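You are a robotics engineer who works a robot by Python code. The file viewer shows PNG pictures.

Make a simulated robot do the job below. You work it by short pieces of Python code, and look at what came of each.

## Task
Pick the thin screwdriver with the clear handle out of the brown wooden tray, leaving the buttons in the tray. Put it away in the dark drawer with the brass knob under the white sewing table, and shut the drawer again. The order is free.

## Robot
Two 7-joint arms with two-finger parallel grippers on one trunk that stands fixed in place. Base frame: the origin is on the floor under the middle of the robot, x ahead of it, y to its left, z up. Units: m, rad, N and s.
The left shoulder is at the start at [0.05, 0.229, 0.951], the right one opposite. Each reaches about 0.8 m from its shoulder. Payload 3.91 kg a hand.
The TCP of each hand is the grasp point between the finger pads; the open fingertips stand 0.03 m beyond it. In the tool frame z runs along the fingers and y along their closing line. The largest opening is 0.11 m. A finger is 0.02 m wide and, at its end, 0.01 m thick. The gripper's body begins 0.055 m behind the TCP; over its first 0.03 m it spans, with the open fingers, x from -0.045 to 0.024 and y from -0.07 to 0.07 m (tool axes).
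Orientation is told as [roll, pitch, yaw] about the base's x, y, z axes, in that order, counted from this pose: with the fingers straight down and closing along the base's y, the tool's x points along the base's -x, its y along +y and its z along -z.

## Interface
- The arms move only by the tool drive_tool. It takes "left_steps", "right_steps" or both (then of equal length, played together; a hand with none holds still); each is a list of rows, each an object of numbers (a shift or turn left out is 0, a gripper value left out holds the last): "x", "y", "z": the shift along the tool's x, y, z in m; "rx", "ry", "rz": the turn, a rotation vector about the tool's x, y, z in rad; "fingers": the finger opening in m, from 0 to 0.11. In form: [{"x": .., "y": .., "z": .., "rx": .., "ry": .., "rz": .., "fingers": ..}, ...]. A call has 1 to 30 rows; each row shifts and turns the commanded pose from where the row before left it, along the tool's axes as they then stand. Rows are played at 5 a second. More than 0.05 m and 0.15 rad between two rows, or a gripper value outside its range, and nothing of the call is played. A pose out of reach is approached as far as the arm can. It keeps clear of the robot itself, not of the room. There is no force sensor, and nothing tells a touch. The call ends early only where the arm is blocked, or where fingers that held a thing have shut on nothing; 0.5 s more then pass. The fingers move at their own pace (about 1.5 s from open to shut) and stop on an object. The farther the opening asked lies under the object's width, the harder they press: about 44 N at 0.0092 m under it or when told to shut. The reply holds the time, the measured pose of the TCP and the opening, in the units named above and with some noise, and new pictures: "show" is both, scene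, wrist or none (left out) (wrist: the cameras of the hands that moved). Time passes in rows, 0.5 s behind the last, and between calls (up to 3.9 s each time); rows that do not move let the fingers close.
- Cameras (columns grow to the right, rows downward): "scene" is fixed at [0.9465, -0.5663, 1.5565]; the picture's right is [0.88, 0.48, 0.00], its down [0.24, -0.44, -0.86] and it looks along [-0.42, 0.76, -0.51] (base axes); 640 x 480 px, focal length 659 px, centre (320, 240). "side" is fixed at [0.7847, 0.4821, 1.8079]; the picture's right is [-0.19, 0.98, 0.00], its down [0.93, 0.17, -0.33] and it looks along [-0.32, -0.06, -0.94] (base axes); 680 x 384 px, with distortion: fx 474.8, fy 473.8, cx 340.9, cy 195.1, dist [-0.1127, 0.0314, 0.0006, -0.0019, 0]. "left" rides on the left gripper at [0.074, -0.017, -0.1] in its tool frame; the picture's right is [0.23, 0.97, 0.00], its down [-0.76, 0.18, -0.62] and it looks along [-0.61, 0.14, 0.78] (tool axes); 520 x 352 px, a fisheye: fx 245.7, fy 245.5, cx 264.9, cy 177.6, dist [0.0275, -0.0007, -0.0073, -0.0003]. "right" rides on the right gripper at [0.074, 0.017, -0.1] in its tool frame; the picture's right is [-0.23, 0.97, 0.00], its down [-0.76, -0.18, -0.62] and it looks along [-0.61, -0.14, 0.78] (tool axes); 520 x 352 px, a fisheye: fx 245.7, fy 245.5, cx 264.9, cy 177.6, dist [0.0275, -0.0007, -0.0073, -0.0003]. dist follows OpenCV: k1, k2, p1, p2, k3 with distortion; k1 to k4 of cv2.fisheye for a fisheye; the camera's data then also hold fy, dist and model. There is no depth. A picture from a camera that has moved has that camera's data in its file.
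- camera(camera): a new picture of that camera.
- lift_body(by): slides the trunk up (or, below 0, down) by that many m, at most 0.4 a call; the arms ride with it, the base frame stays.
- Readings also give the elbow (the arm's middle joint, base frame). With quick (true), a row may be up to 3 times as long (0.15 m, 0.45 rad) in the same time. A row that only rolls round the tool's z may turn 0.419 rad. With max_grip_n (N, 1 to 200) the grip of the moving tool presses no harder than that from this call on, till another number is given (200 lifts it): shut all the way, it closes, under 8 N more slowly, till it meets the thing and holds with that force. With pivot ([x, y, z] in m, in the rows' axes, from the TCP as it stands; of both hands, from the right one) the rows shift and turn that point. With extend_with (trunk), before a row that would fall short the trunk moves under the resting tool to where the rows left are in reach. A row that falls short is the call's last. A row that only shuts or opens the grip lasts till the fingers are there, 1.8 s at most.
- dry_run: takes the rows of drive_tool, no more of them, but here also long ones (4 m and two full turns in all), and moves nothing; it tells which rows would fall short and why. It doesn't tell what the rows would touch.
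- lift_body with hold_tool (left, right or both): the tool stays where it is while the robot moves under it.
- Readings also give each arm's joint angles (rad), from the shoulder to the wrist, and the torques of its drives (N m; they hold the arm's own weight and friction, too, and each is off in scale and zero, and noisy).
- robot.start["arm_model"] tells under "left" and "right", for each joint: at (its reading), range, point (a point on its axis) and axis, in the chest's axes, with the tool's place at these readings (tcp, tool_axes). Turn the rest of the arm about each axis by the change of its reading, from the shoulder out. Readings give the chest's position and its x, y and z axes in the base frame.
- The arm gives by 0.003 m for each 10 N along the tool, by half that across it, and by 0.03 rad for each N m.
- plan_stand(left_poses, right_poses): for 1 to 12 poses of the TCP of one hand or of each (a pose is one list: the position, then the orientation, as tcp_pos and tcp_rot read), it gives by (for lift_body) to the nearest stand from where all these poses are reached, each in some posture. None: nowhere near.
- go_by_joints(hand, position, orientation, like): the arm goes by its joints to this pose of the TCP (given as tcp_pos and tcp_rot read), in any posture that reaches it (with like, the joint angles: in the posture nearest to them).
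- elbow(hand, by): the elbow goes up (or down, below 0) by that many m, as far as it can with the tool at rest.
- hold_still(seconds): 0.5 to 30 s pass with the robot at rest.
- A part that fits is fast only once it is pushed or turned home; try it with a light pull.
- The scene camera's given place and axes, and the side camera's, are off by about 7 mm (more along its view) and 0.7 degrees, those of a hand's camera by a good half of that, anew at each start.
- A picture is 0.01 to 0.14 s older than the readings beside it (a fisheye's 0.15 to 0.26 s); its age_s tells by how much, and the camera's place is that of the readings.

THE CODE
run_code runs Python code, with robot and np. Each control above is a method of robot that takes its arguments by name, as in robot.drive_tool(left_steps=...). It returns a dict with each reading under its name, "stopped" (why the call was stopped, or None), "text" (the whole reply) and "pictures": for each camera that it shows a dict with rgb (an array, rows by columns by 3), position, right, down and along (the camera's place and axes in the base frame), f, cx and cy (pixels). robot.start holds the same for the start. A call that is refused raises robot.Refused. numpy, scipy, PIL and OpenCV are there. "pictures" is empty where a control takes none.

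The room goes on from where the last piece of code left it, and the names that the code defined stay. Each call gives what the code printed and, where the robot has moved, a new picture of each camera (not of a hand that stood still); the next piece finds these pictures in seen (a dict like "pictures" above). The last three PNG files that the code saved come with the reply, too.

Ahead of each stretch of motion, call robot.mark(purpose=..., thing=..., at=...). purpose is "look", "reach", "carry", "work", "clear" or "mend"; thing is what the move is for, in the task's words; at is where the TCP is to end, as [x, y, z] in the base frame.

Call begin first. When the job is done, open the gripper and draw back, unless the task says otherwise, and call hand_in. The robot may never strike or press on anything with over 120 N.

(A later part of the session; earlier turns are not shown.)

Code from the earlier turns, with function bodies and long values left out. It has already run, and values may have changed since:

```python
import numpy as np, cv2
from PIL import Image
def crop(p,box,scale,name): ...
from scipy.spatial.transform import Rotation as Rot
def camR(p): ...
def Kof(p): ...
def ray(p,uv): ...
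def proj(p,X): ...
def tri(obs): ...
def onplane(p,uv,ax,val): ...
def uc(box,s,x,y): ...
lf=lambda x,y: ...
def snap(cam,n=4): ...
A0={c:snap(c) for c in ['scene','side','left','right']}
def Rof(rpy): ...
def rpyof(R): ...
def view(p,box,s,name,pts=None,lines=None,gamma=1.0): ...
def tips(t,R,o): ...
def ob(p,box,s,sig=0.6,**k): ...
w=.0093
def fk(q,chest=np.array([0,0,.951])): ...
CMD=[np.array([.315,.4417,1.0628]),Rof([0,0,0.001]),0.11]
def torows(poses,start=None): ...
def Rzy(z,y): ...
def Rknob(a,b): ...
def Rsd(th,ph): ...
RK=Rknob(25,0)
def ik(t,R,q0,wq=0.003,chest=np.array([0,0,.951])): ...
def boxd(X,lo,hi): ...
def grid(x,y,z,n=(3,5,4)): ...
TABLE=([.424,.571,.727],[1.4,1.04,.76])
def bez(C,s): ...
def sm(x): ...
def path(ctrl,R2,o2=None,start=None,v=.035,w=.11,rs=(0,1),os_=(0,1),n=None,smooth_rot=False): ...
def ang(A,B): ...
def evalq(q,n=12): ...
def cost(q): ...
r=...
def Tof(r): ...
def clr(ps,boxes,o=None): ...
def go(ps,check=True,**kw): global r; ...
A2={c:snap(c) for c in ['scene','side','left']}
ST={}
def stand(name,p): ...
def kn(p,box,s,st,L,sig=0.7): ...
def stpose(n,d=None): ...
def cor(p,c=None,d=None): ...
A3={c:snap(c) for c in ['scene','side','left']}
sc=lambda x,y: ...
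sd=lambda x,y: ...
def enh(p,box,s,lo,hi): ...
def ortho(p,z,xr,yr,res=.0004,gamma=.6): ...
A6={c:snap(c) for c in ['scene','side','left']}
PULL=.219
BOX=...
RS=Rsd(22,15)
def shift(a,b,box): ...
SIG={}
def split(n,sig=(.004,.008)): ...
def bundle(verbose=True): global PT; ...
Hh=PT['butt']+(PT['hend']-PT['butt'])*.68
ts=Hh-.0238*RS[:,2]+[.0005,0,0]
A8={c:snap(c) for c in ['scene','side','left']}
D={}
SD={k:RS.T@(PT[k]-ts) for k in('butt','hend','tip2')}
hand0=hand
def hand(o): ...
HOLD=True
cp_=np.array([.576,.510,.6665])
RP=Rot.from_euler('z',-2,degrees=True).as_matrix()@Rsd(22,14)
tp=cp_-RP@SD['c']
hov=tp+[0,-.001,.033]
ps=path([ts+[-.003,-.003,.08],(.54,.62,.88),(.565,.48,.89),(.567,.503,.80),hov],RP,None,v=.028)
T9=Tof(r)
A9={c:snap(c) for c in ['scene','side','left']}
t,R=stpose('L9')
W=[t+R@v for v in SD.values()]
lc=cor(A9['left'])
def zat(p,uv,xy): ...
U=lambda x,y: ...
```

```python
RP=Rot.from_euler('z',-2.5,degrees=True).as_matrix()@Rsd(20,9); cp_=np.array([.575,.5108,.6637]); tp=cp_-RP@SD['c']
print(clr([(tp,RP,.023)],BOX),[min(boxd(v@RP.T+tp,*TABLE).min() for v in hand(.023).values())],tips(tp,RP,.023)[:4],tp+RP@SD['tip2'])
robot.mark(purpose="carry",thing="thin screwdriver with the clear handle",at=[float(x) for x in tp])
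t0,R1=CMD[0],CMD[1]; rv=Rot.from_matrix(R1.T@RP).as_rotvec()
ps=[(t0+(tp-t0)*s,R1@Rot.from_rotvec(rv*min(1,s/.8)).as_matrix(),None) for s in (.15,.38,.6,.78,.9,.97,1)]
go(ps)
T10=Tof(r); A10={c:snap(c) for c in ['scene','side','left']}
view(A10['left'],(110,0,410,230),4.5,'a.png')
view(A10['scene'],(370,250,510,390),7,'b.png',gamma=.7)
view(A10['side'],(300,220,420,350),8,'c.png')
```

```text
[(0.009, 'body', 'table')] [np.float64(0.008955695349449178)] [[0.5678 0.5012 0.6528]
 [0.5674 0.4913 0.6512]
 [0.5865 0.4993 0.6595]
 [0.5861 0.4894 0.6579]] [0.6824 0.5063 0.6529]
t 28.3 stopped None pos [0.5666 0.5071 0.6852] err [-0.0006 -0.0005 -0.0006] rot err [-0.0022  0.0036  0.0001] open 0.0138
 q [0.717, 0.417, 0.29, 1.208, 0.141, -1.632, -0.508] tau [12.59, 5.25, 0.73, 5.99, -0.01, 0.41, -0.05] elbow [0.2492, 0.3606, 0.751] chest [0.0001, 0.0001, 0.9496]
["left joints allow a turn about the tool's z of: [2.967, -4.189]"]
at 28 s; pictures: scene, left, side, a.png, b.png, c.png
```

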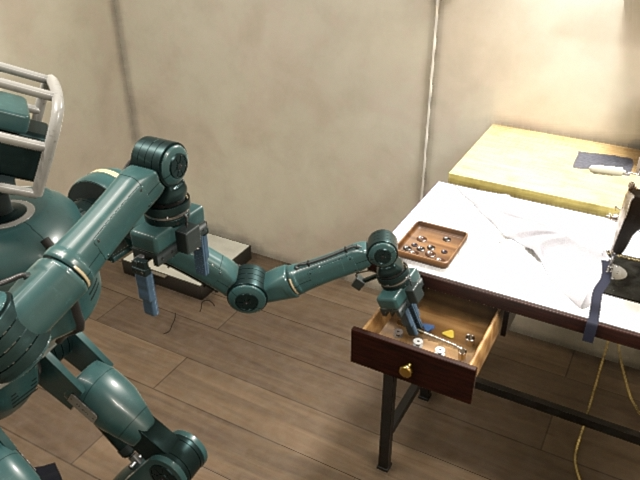

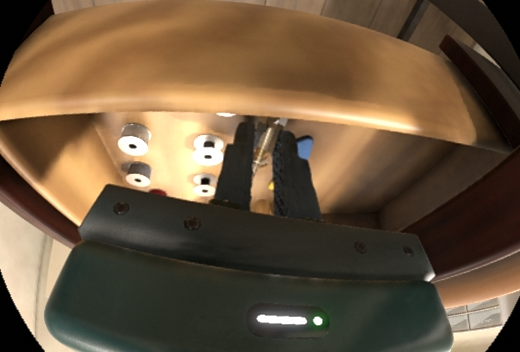

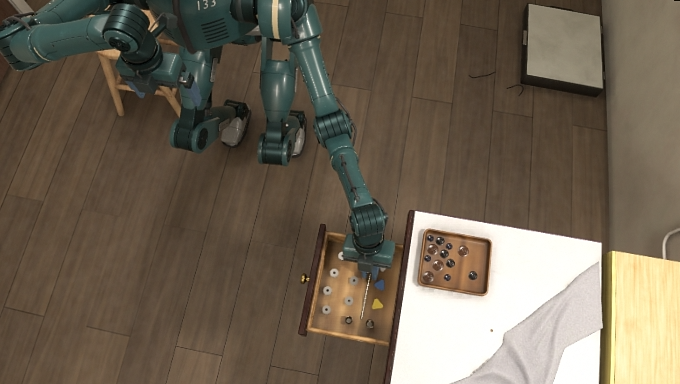

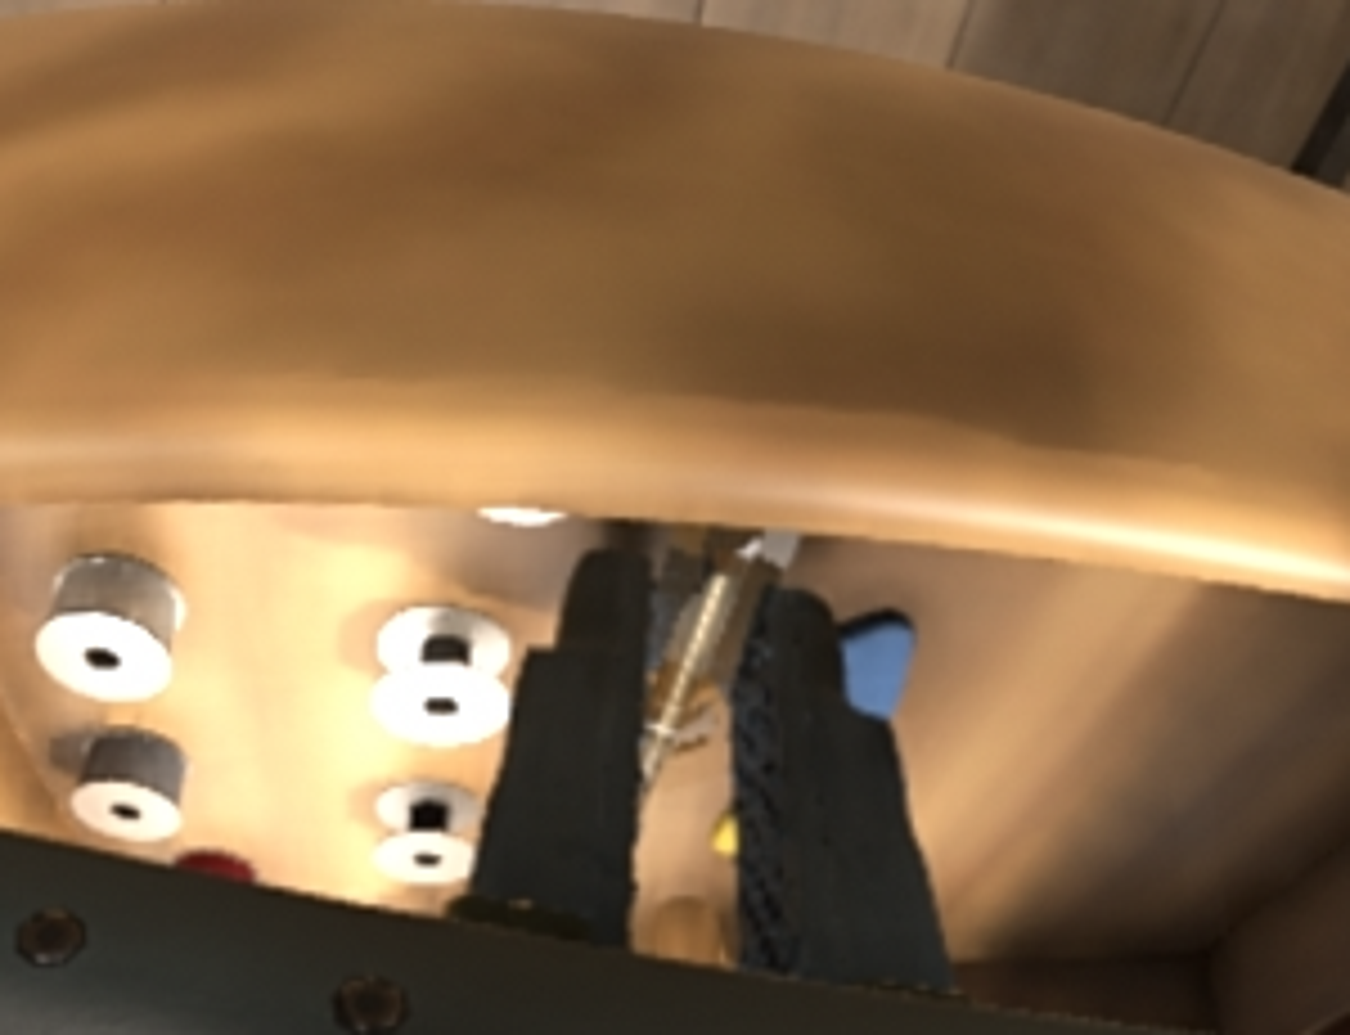

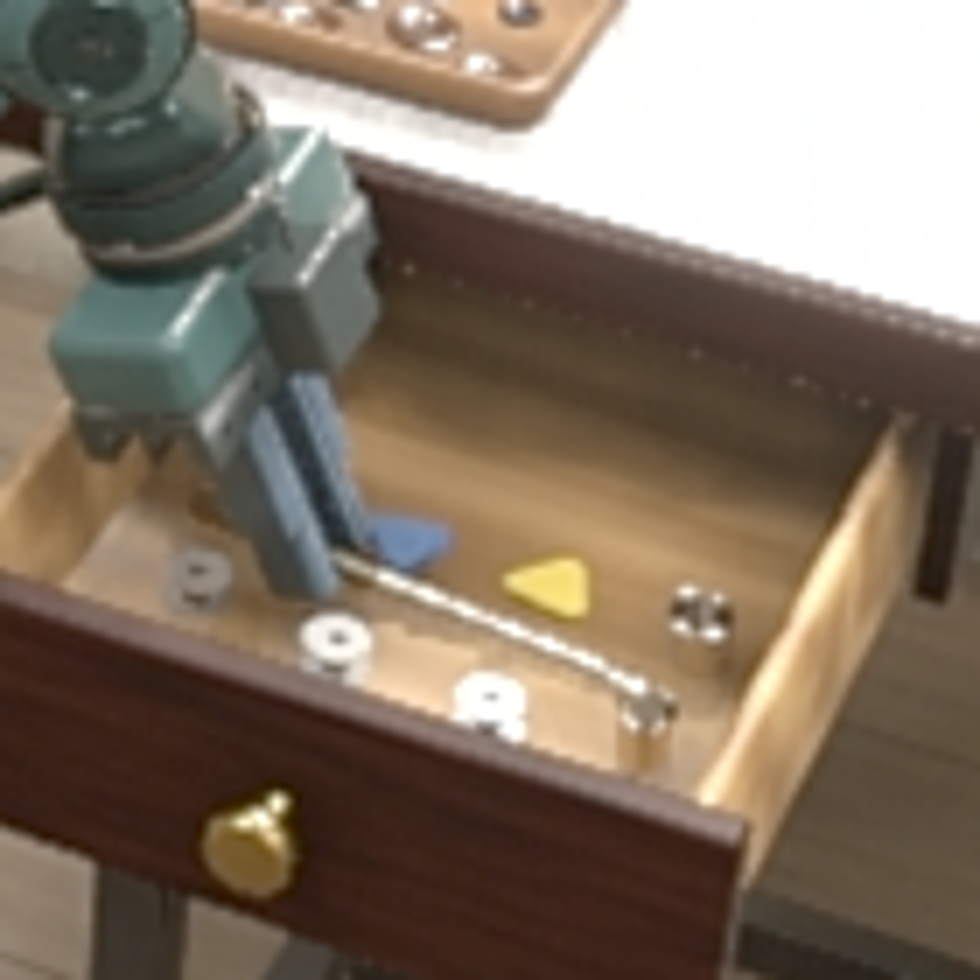

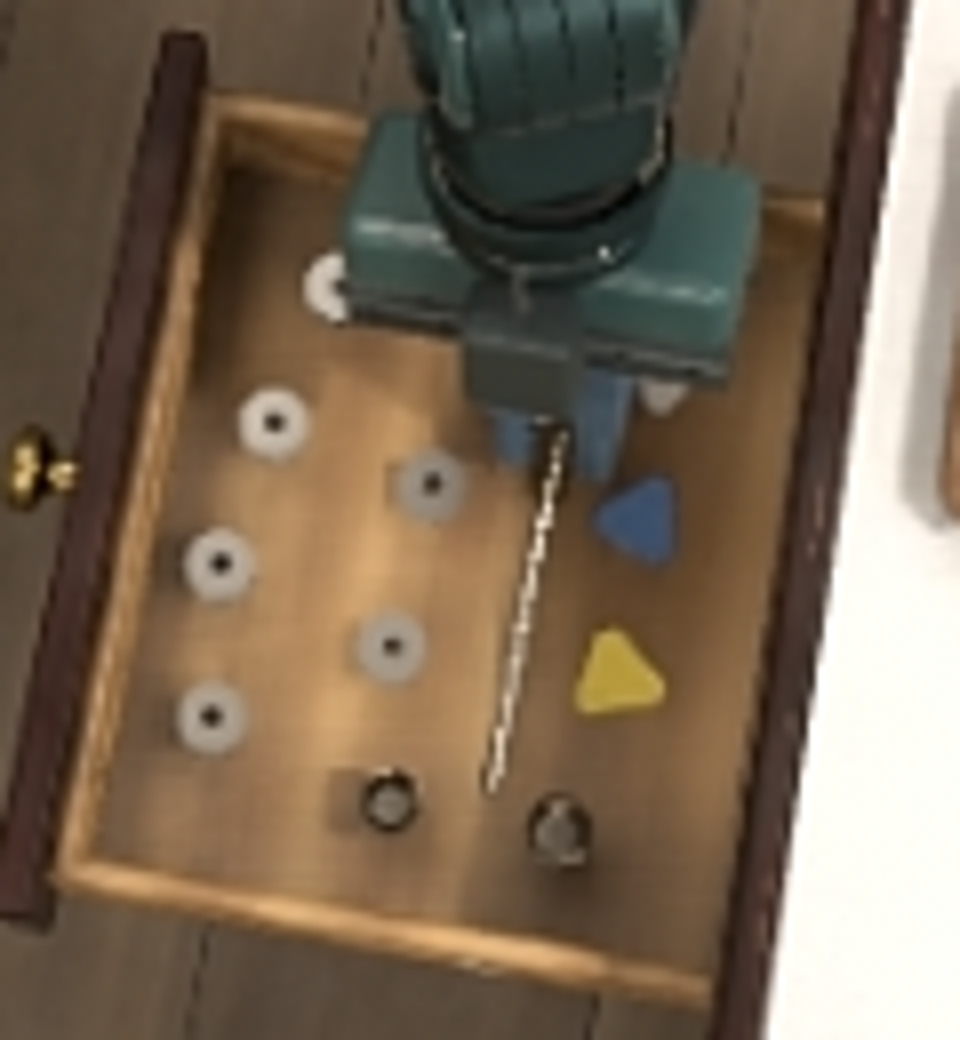

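```python
HOLD=False
up=np.array([.573,.47,.79]); RU=Rsd(21,16)
robot.mark(purpose="clear",thing="thin screwdriver with the clear handle",at=[float(x) for x in up])
ps=[(tp,RP,.022),(tp,RP,None)]+path([tp+[0,-.004,.05],tp+[.001,-.012,.09],up],RU,None,v=.024,rs=(.3,1))
print(clr(ps,BOX,.022))
go(ps)
A11={c:snap(c) for c in ['scene','side','left']}
view(A11['left'],(150,0,450,200),4.5,'a.png')
view(A11['scene'],(370,250,510,390),7,'b.png',gamma=.7)
view(A11['side'],(300,220,420,350),8,'c.png')
```

```text
[(0.009, 'body', 'table'), (0.009, 'body', 'table'), (0.01, 'body', 'table'), (0.012, 'body', 'table'), (0.028, 'body', 'table'), (0.047, 'fing', 'table'), (0.056, 'tips', 'table'), (0.066, 'tips', 'table'), (0.067, 'tips', 'front')]
t 30.7 stopped None pos [0.5733 0.469  0.7901] err [ 0.0003 -0.001   0.0001] rot err [-0.0015  0.003  -0.0005] open 0.0219
 q [0.846, 0.394, 0.15, 1.391, 0.028, -1.854, -0.403] tau [14.17, 4.66, 0.66, 4.77, -0.15, 0.35, -0.12] elbow [0.2749, 0.3489, 0.7795] chest [0.0001, 0.0001, 0.9496]
["left joints allow a turn about the tool's z of: [3.142, -4.014]"]
at 31 s; pictures: scene, left, side, a.png, b.png, c.png
```

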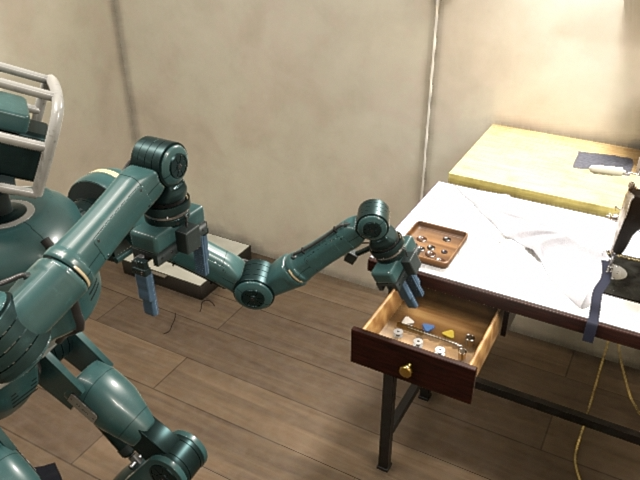

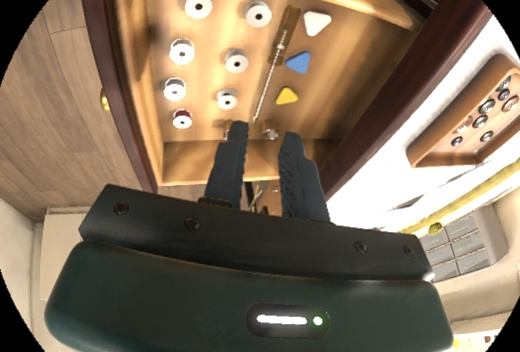

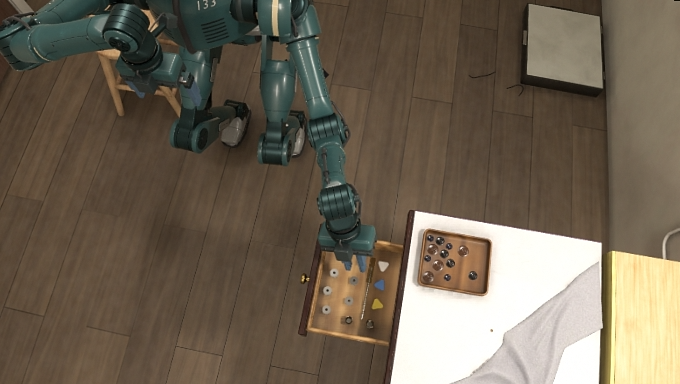

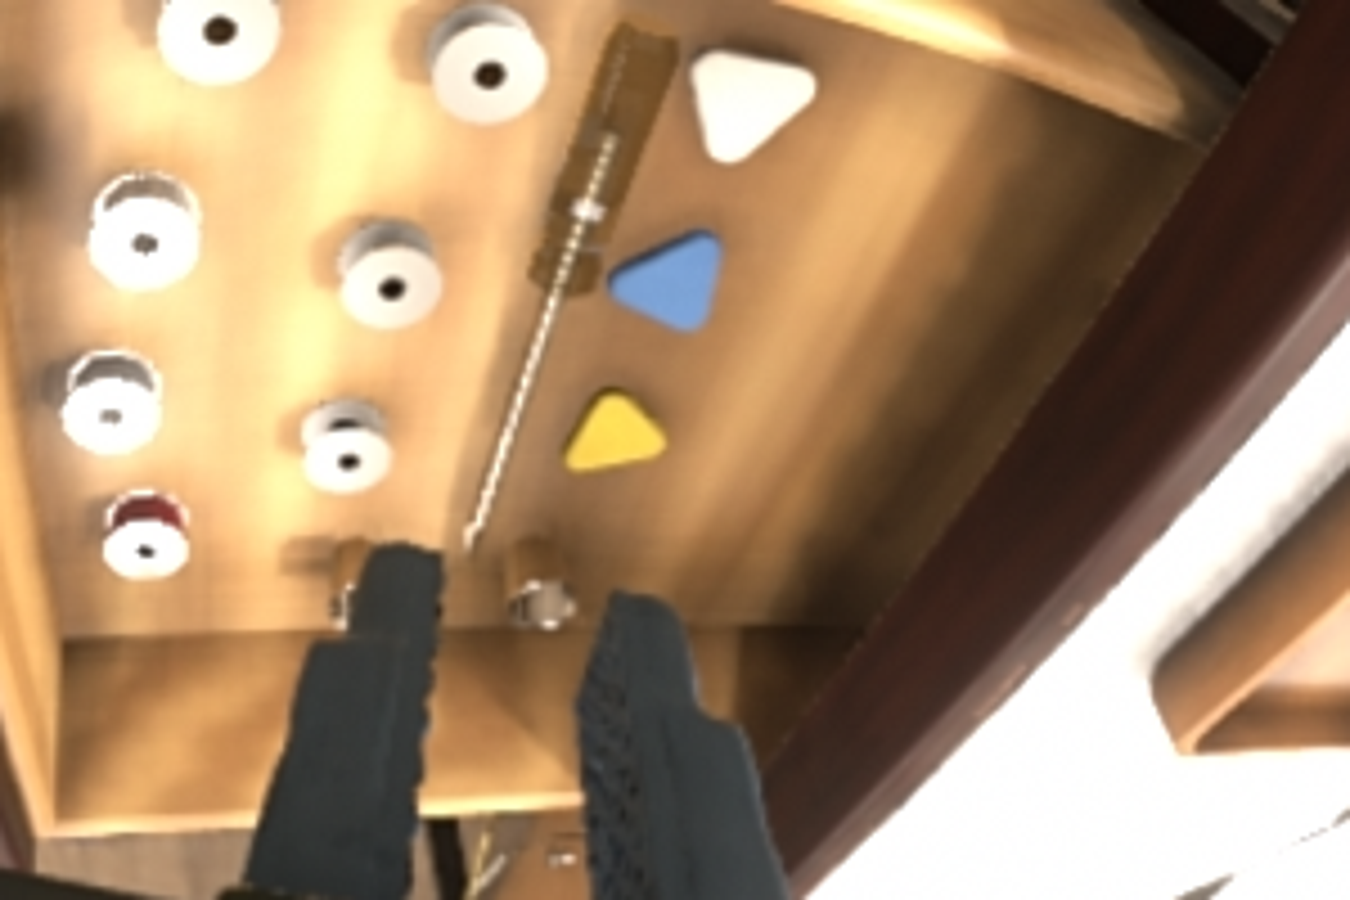

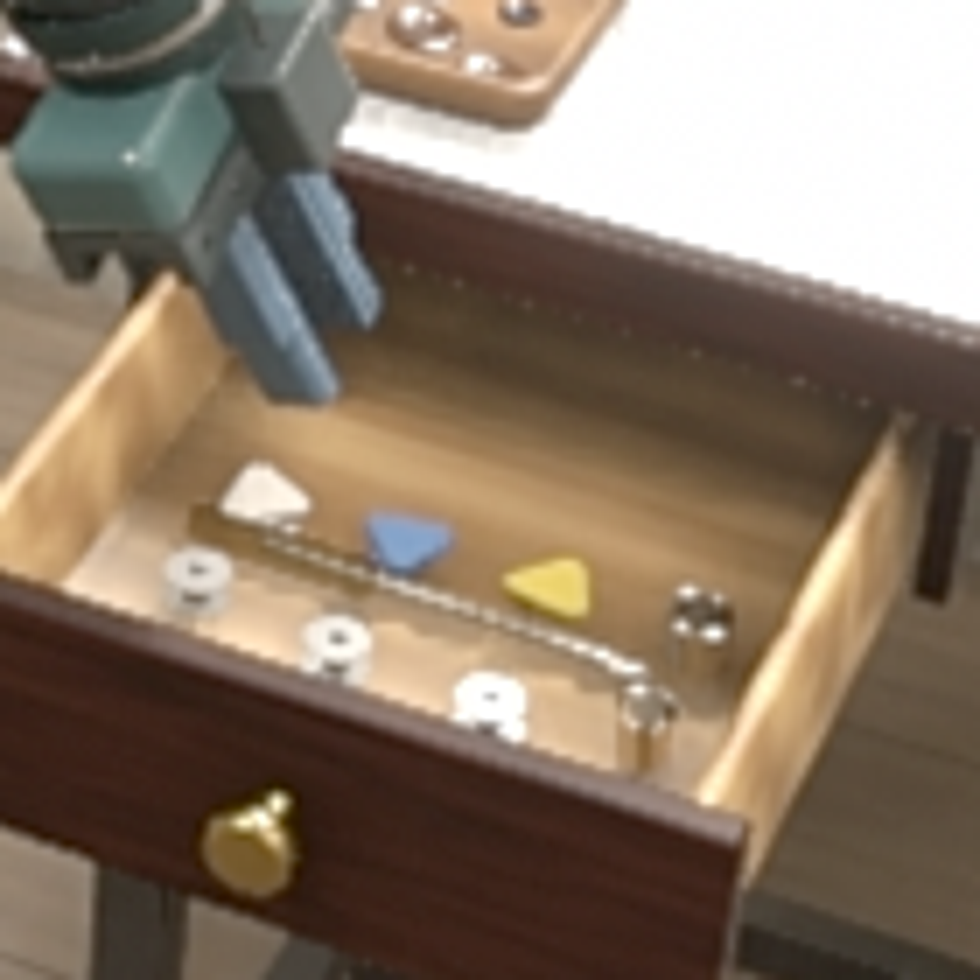

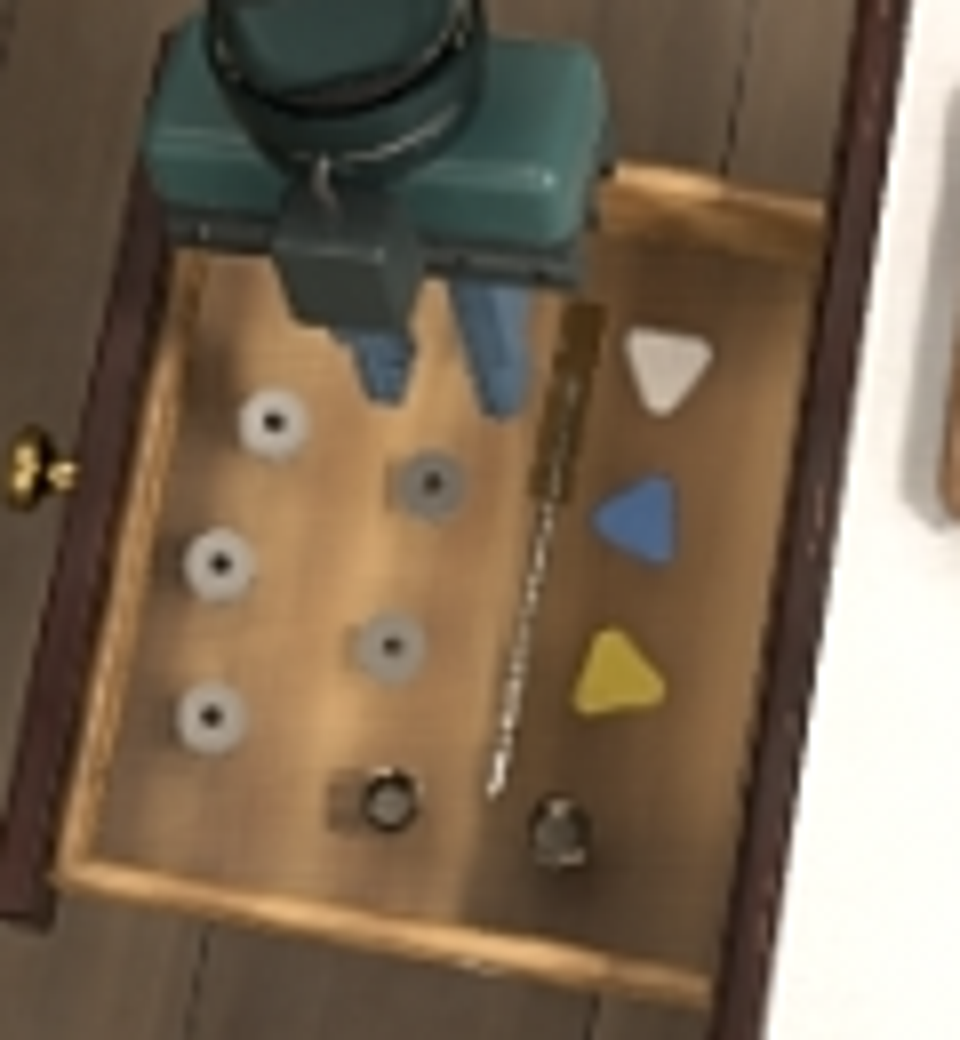

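```python
stand('L3',A3['left'])
print('knob face',onplane(cor(A3['left']),uc((160,60),5,518,468),0,.616),onplane(cor(A2['left']),uc((160,30),5,503,385),0,.616),'stem',onplane(cor(A3['left']),uc((160,60),5,533,329),0,.616))
del ST['L3']; A3['left'].pop('st')
print('open knob front',onplane(cor(A11['side']),uc((300,220),8,8,468),2,.681))
off=RK@np.array([.0095,0,.03])
tclosed=np.array([.614,.571,.6812])-off
prep=tclosed+[0,-PULL-.012,0]
robot.mark(purpose="reach",thing="brass knob of the dark drawer",at=[float(x) for x in prep])
ps=path([(.585,.37,.815),(.60,.265,.78),prep+[0,-.03,0],prep],RK,0.0,v=.034,w=.125,rs=(0,.85),os_=(0,.01))
cl=clr(ps,BOX,.02); print(len(ps),cl)
print(robot.dry_run(left_steps=torows(ps+[(tclosed,RK,None)]))['text'])
if min(cl)[0]>.008:
    go(ps)
    T12=Tof(r); A12={c:snap(c) for c in ['scene','side','left']}
    view(A12['left'],(160,40,400,220),4,'a.png',gamma=.7)
    view(A12['scene'],(340,270,510,420),6,'b.png',gamma=.7)
    view(A12['side'],(270,245,340,305),14,'c.png')
```

```text
knob face [0.616  0.5733 0.6793] [0.616  0.5719 0.6799] stem [0.616  0.5943 0.6791]
open knob front [0.6176 0.3514 0.681 ]
13 [(0.06, 'tips', 'front'), (0.046, 'tips', 'front'), (0.035, 'tips', 'front'), (0.031, 'tips', 'front'), (0.03, 'tips', 'front'), (0.036, 'tips', 'front'), (0.038, 'tips', 'knob'), (0.035, 'tips', 'knob'), (0.034, 'tips', 'knob'), (0.032, 'tips', 'knob'), (0.028, 'tips', 'knob'), (0.021, 'tips', 'knob'), (0.011, 'tips', 'knob')]
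every row is in reach
t 33.7 stopped None pos [0.6113 0.3069 0.6799] err [ 0.0014 -0.0019 -0.0013] rot err [-0.0002  0.0013  0.002 ] open 0.0001
 q [0.731, 0.175, -0.805, 0.965, -0.949, -1.644, 0.112] tau [14.43, 0.69, 2.47, 4.78, -0.99, -0.07, -0.17] elbow [0.2656, 0.2708, 0.7315] chest [0.0001, 0.0001, 0.9497]
["left joints allow a turn about the tool's z of: [3.665, -2.967]"]
at 34 s; pictures: scene, left, side, a.png, b.png, c.png
```

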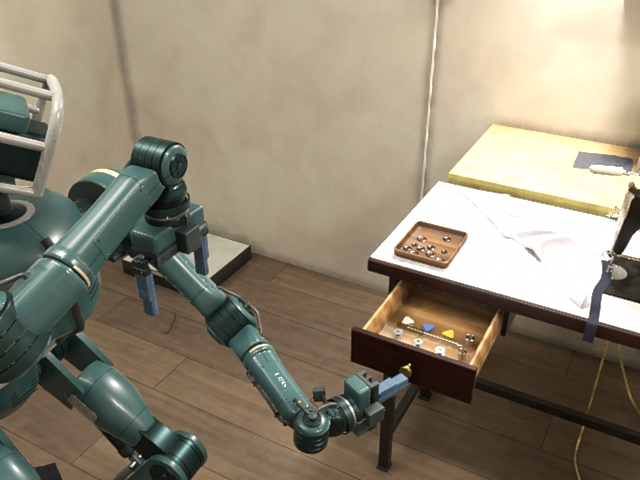

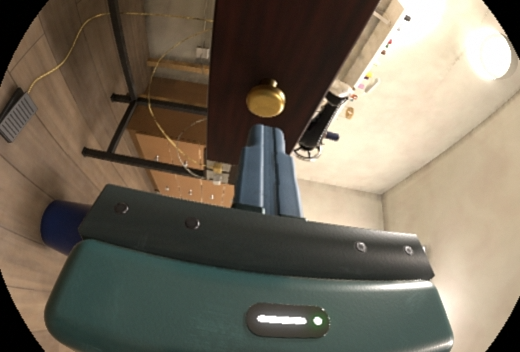

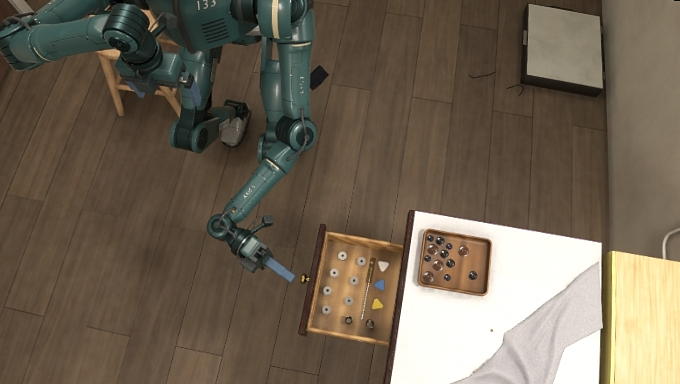

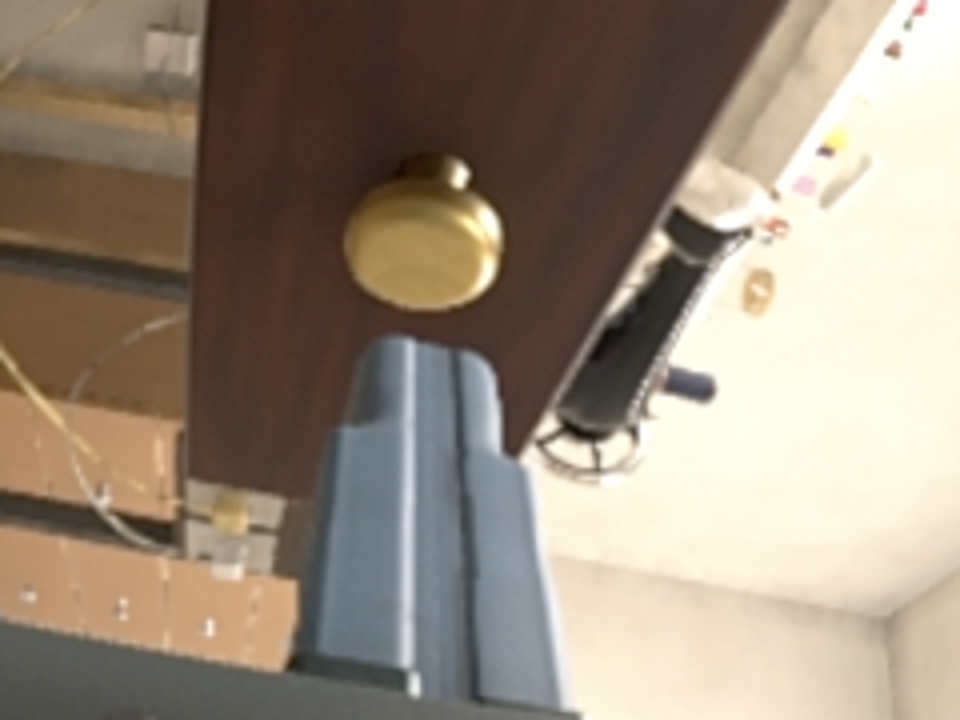

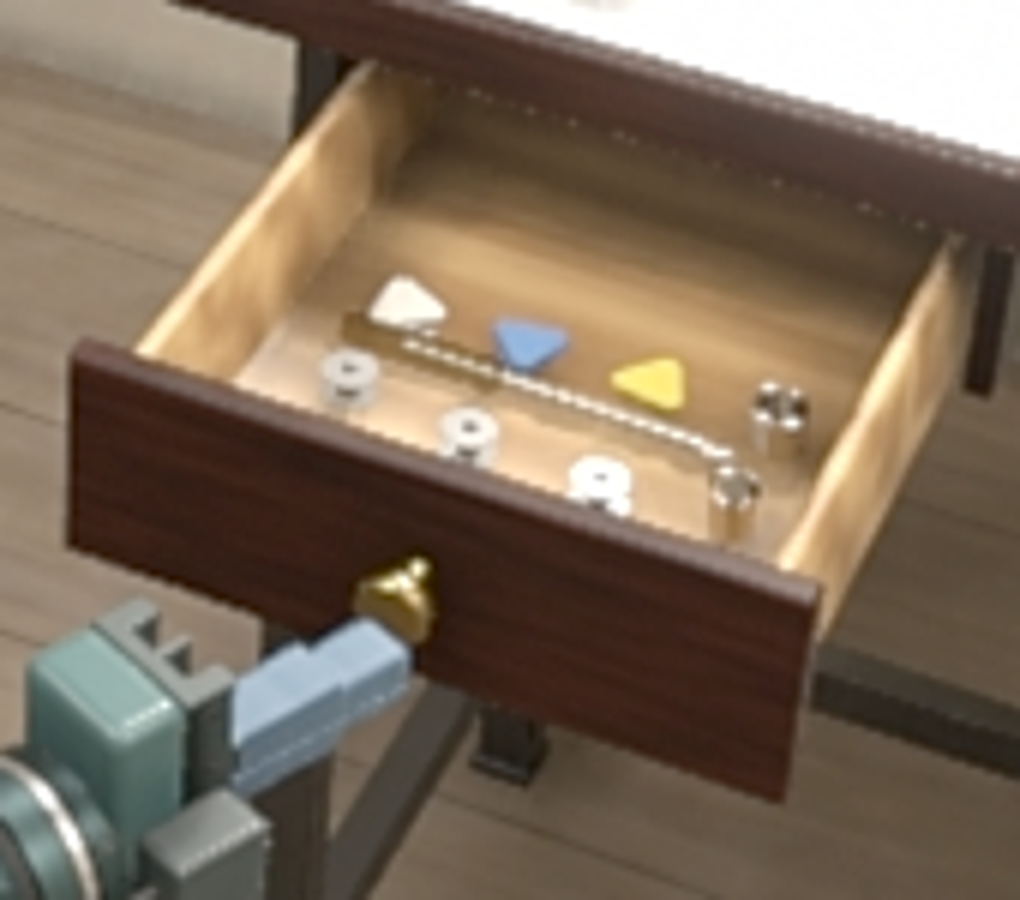

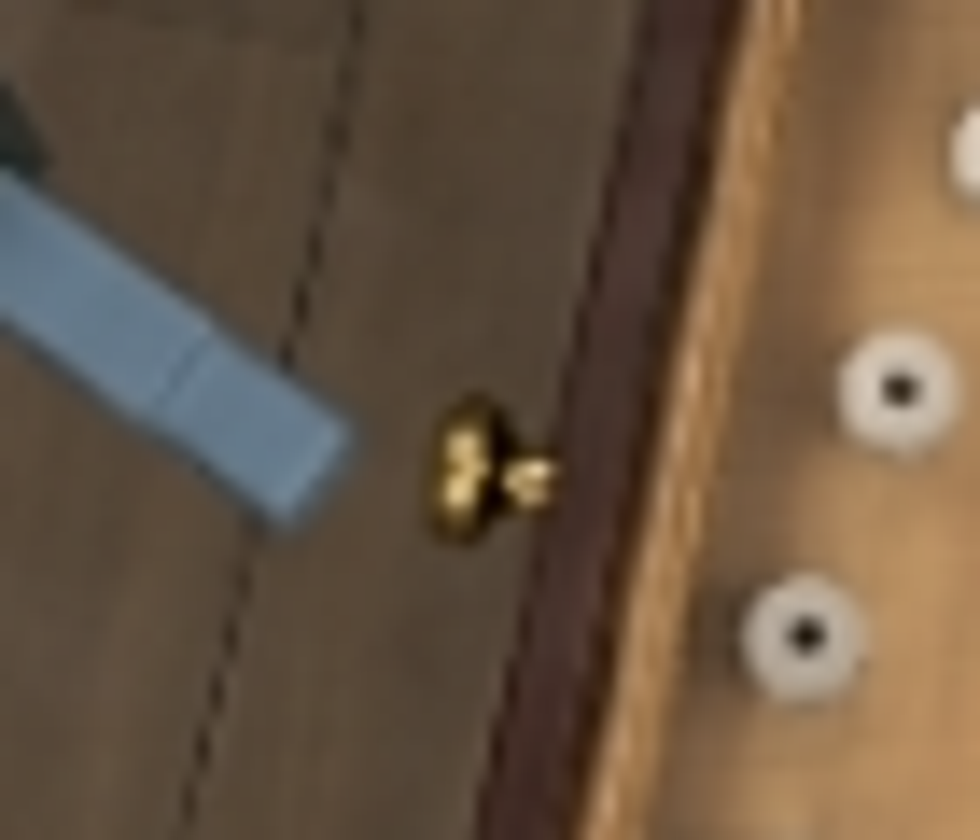

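```python
e=tclosed+[0,.003,0]
robot.mark(purpose="work",thing="dark drawer with the brass knob (push shut)",at=[float(x) for x in e])
st=np.array([5,5,5,8,12,16,19,20,20,20,20,20,18,15,12,8,5,3.5,2.5]); ss=np.cumsum(st)/st.sum(); t0=CMD[0]
go([(t0+(e-t0)*s,RK,None) for s in ss])
T13=Tof(r); A13={c:snap(c,6) for c in ['scene','side','left']}
print('drawer corner shift vs start',shift(A0['scene'],A13['scene'],(480,322,520,348)),'table',shift(A0['scene'],A13['scene'],(360,245,395,280)),'tray',shift(A0['side'],A13['side'],(410,220,460,300)))
Image.fromarray(np.vstack([enh(A0['scene'],(420,290,530,350),9,0,170),enh(A13['scene'],(420,290,530,350),9,0,170)])).save('a.png')
Image.fromarray(np.hstack([enh(A0['side'],(375,275,410,315),16,0,255),enh(A13['side'],(375,275,410,315),16,0,255)])).save('b.png')
view(A13['left'],(160,40,400,220),4,'c.png',gamma=.7)
```

```text
t 37.8 stopped None pos [0.6083 0.5407 0.6792] err [-0.0016 -0.0021 -0.002 ] rot err [0.0038 0.0033 0.002 ] open 0.0001
 q [0.7, 0.543, -0.658, 0.89, -0.836, -1.225, 0.215] tau [13.12, 8.47, 3.9, 2.86, -0.93, -0.41, -0.03] elbow [0.2364, 0.3775, 0.7541] chest [0.0001, -0.0001, 0.9497]
["left joints allow a turn about the tool's z of: [3.491, -2.793]"]
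drawer corner shift vs start [-0.0162 -0.0127] table [-0.0575  0.0621] tray [0.0407 0.1561]
at 38 s; pictures: scene, left, side, a.png, b.png, c.png
```

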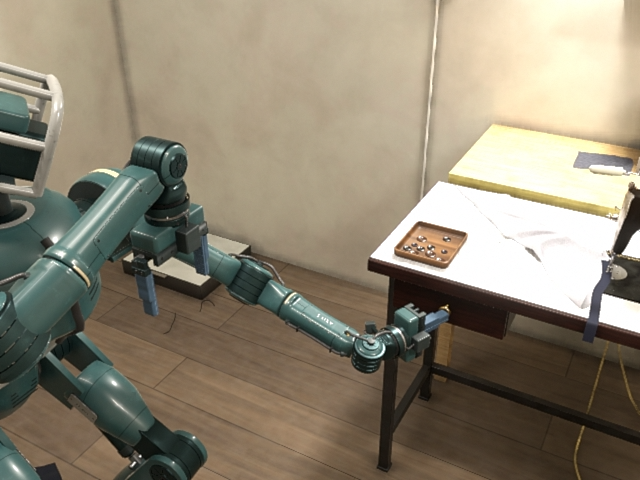

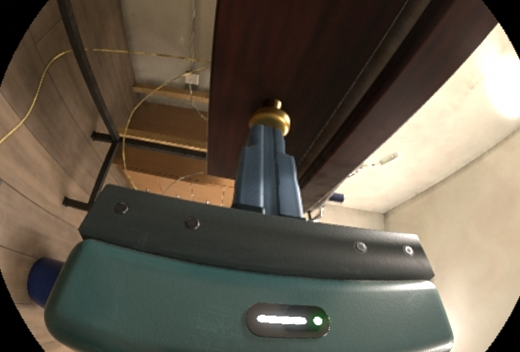

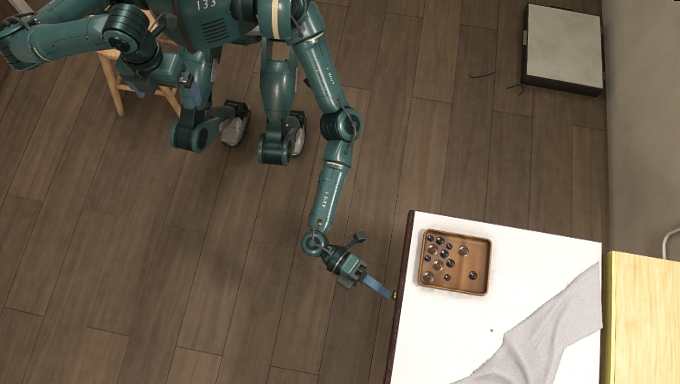

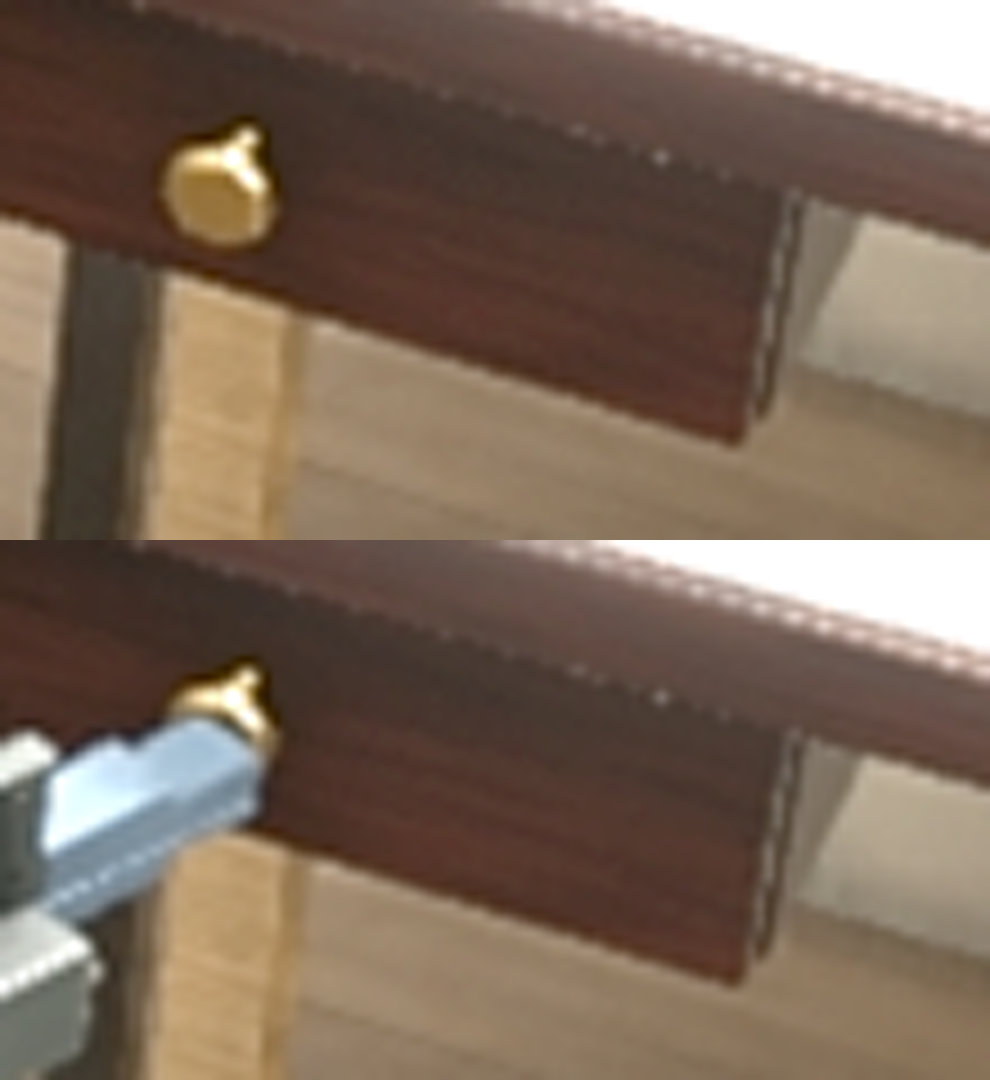

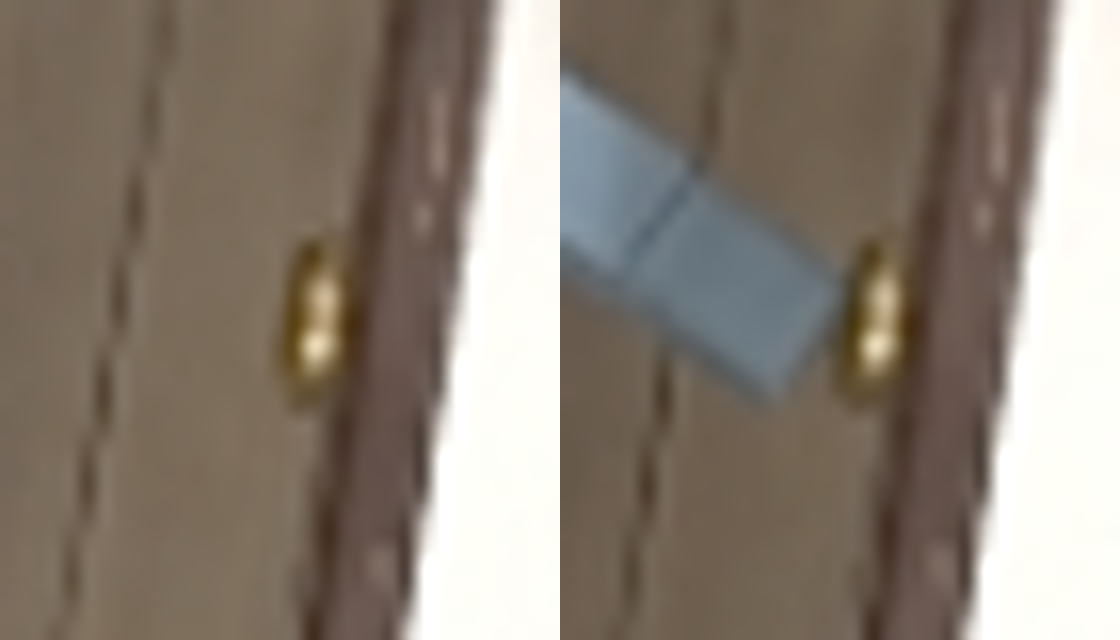

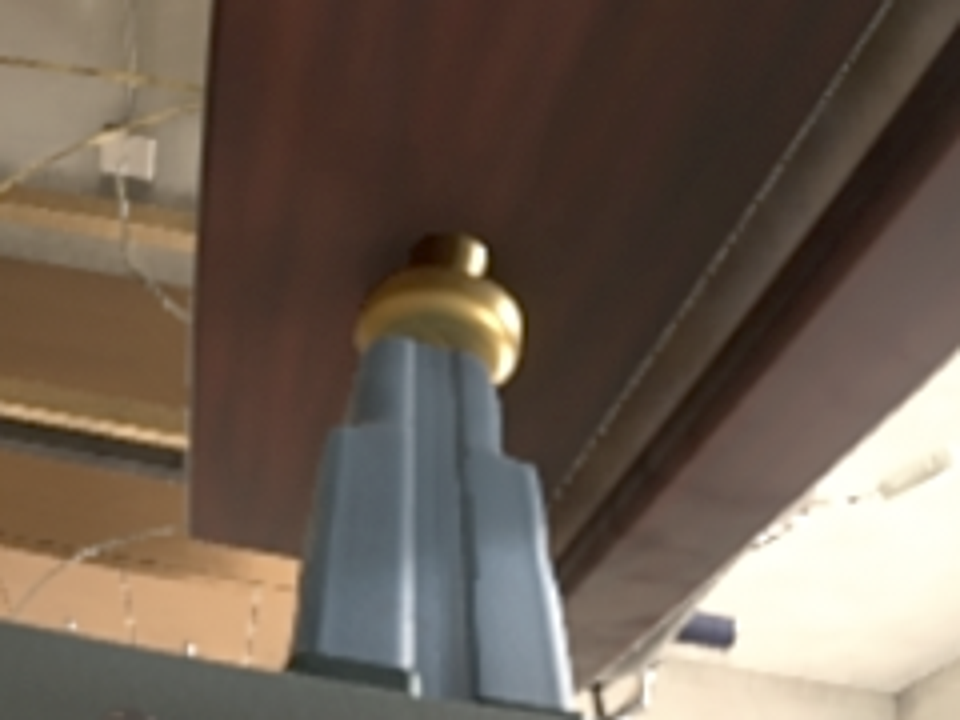

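```python
e=CMD[0]-.13*RK[:,2]+[0,0,.02]
robot.mark(purpose="clear",thing="dark drawer with the brass knob",at=[float(x) for x in e])
ps=path([e],RK,None,v=.024); ps[2]=(ps[2][0],RK,.11)
go(ps,max_grip_n=200)
A14={c:snap(c,6) for c in ['scene','side']}
print('drawer corner',shift(A0['scene'],A14['scene'],(480,322,520,348)),'knob',shift(A0['scene'],A14['scene'],(433,300,457,322)))
Image.fromarray(np.hstack([enh(A0['side'],(385,215,505,310),6,0,255),enh(A14['side'],(385,215,505,310),6,0,255)])).save('a.png')
Image.fromarray(np.clip(np.abs(A0['scene']['rgb'].astype(int)-A14['scene']['rgb'])*4,0,255).astype(np.uint8)).save('b.png')
```

```text
t 39.9 stopped None pos [0.556  0.423  0.6998] err [ 0.001  -0.002  -0.0014] rot err [ 0.0058 -0.0047 -0.001 ] open 0.1099
 q [0.531, 0.536, -0.7, 1.396, -0.84, -1.606, 0.028] tau [11.58, 3.89, 3.77, 3.91, -1.09, -0.03, -0.09] elbow [0.2036, 0.3768, 0.7265] chest [0.0001, 0.0001, 0.9498]
["left joints allow a turn about the tool's z of: [3.84, -3.142]"]
drawer corner [ 0.008  -0.0092] knob [-0.051  -0.0311]
at 40 s; pictures: scene, left, side, a.png, b.png
```

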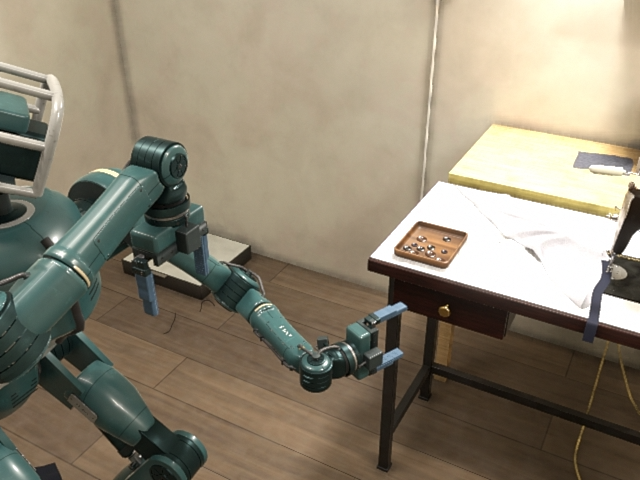

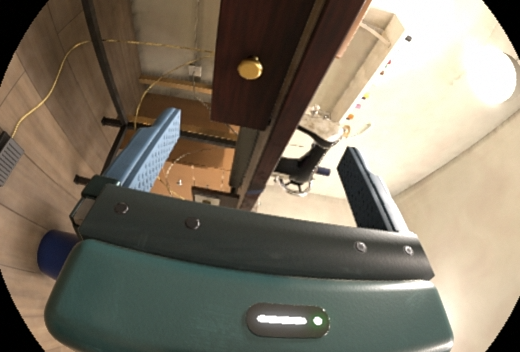

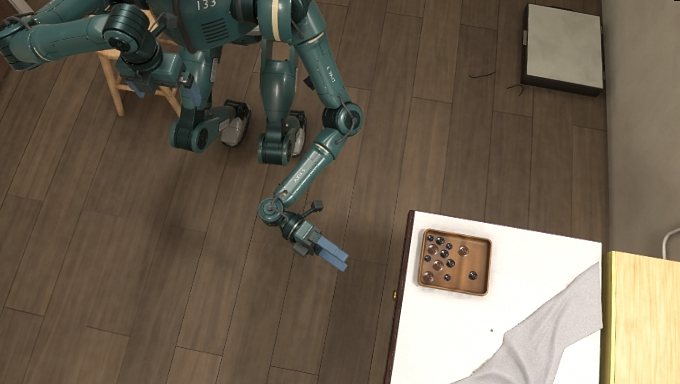

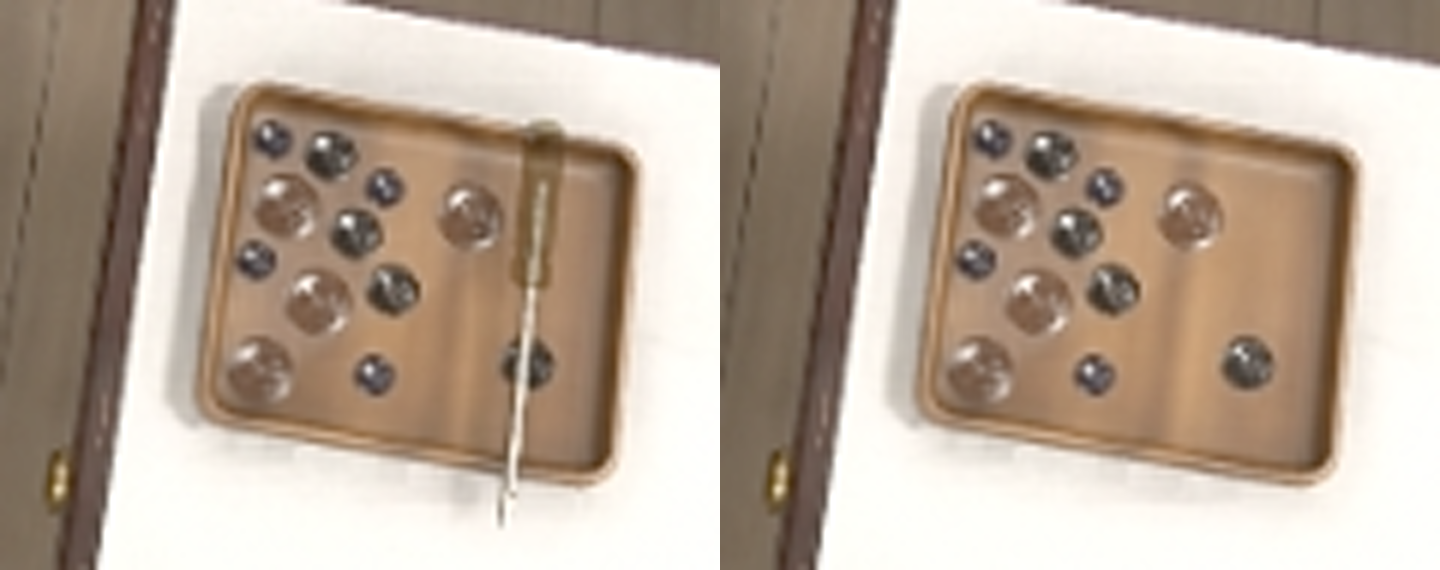

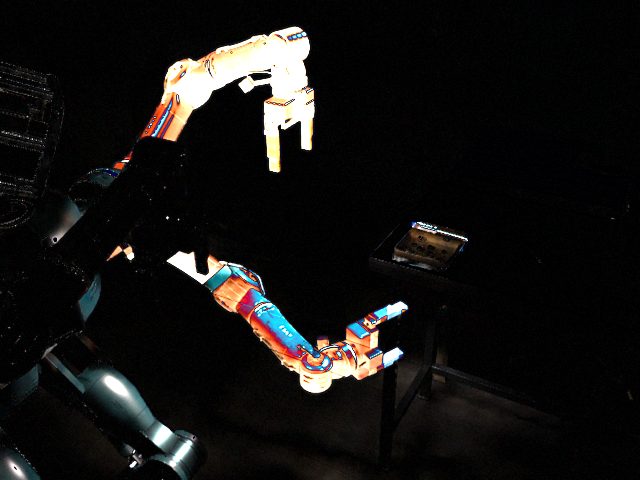

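Request:
hand_in()

```text
Handed in.
```

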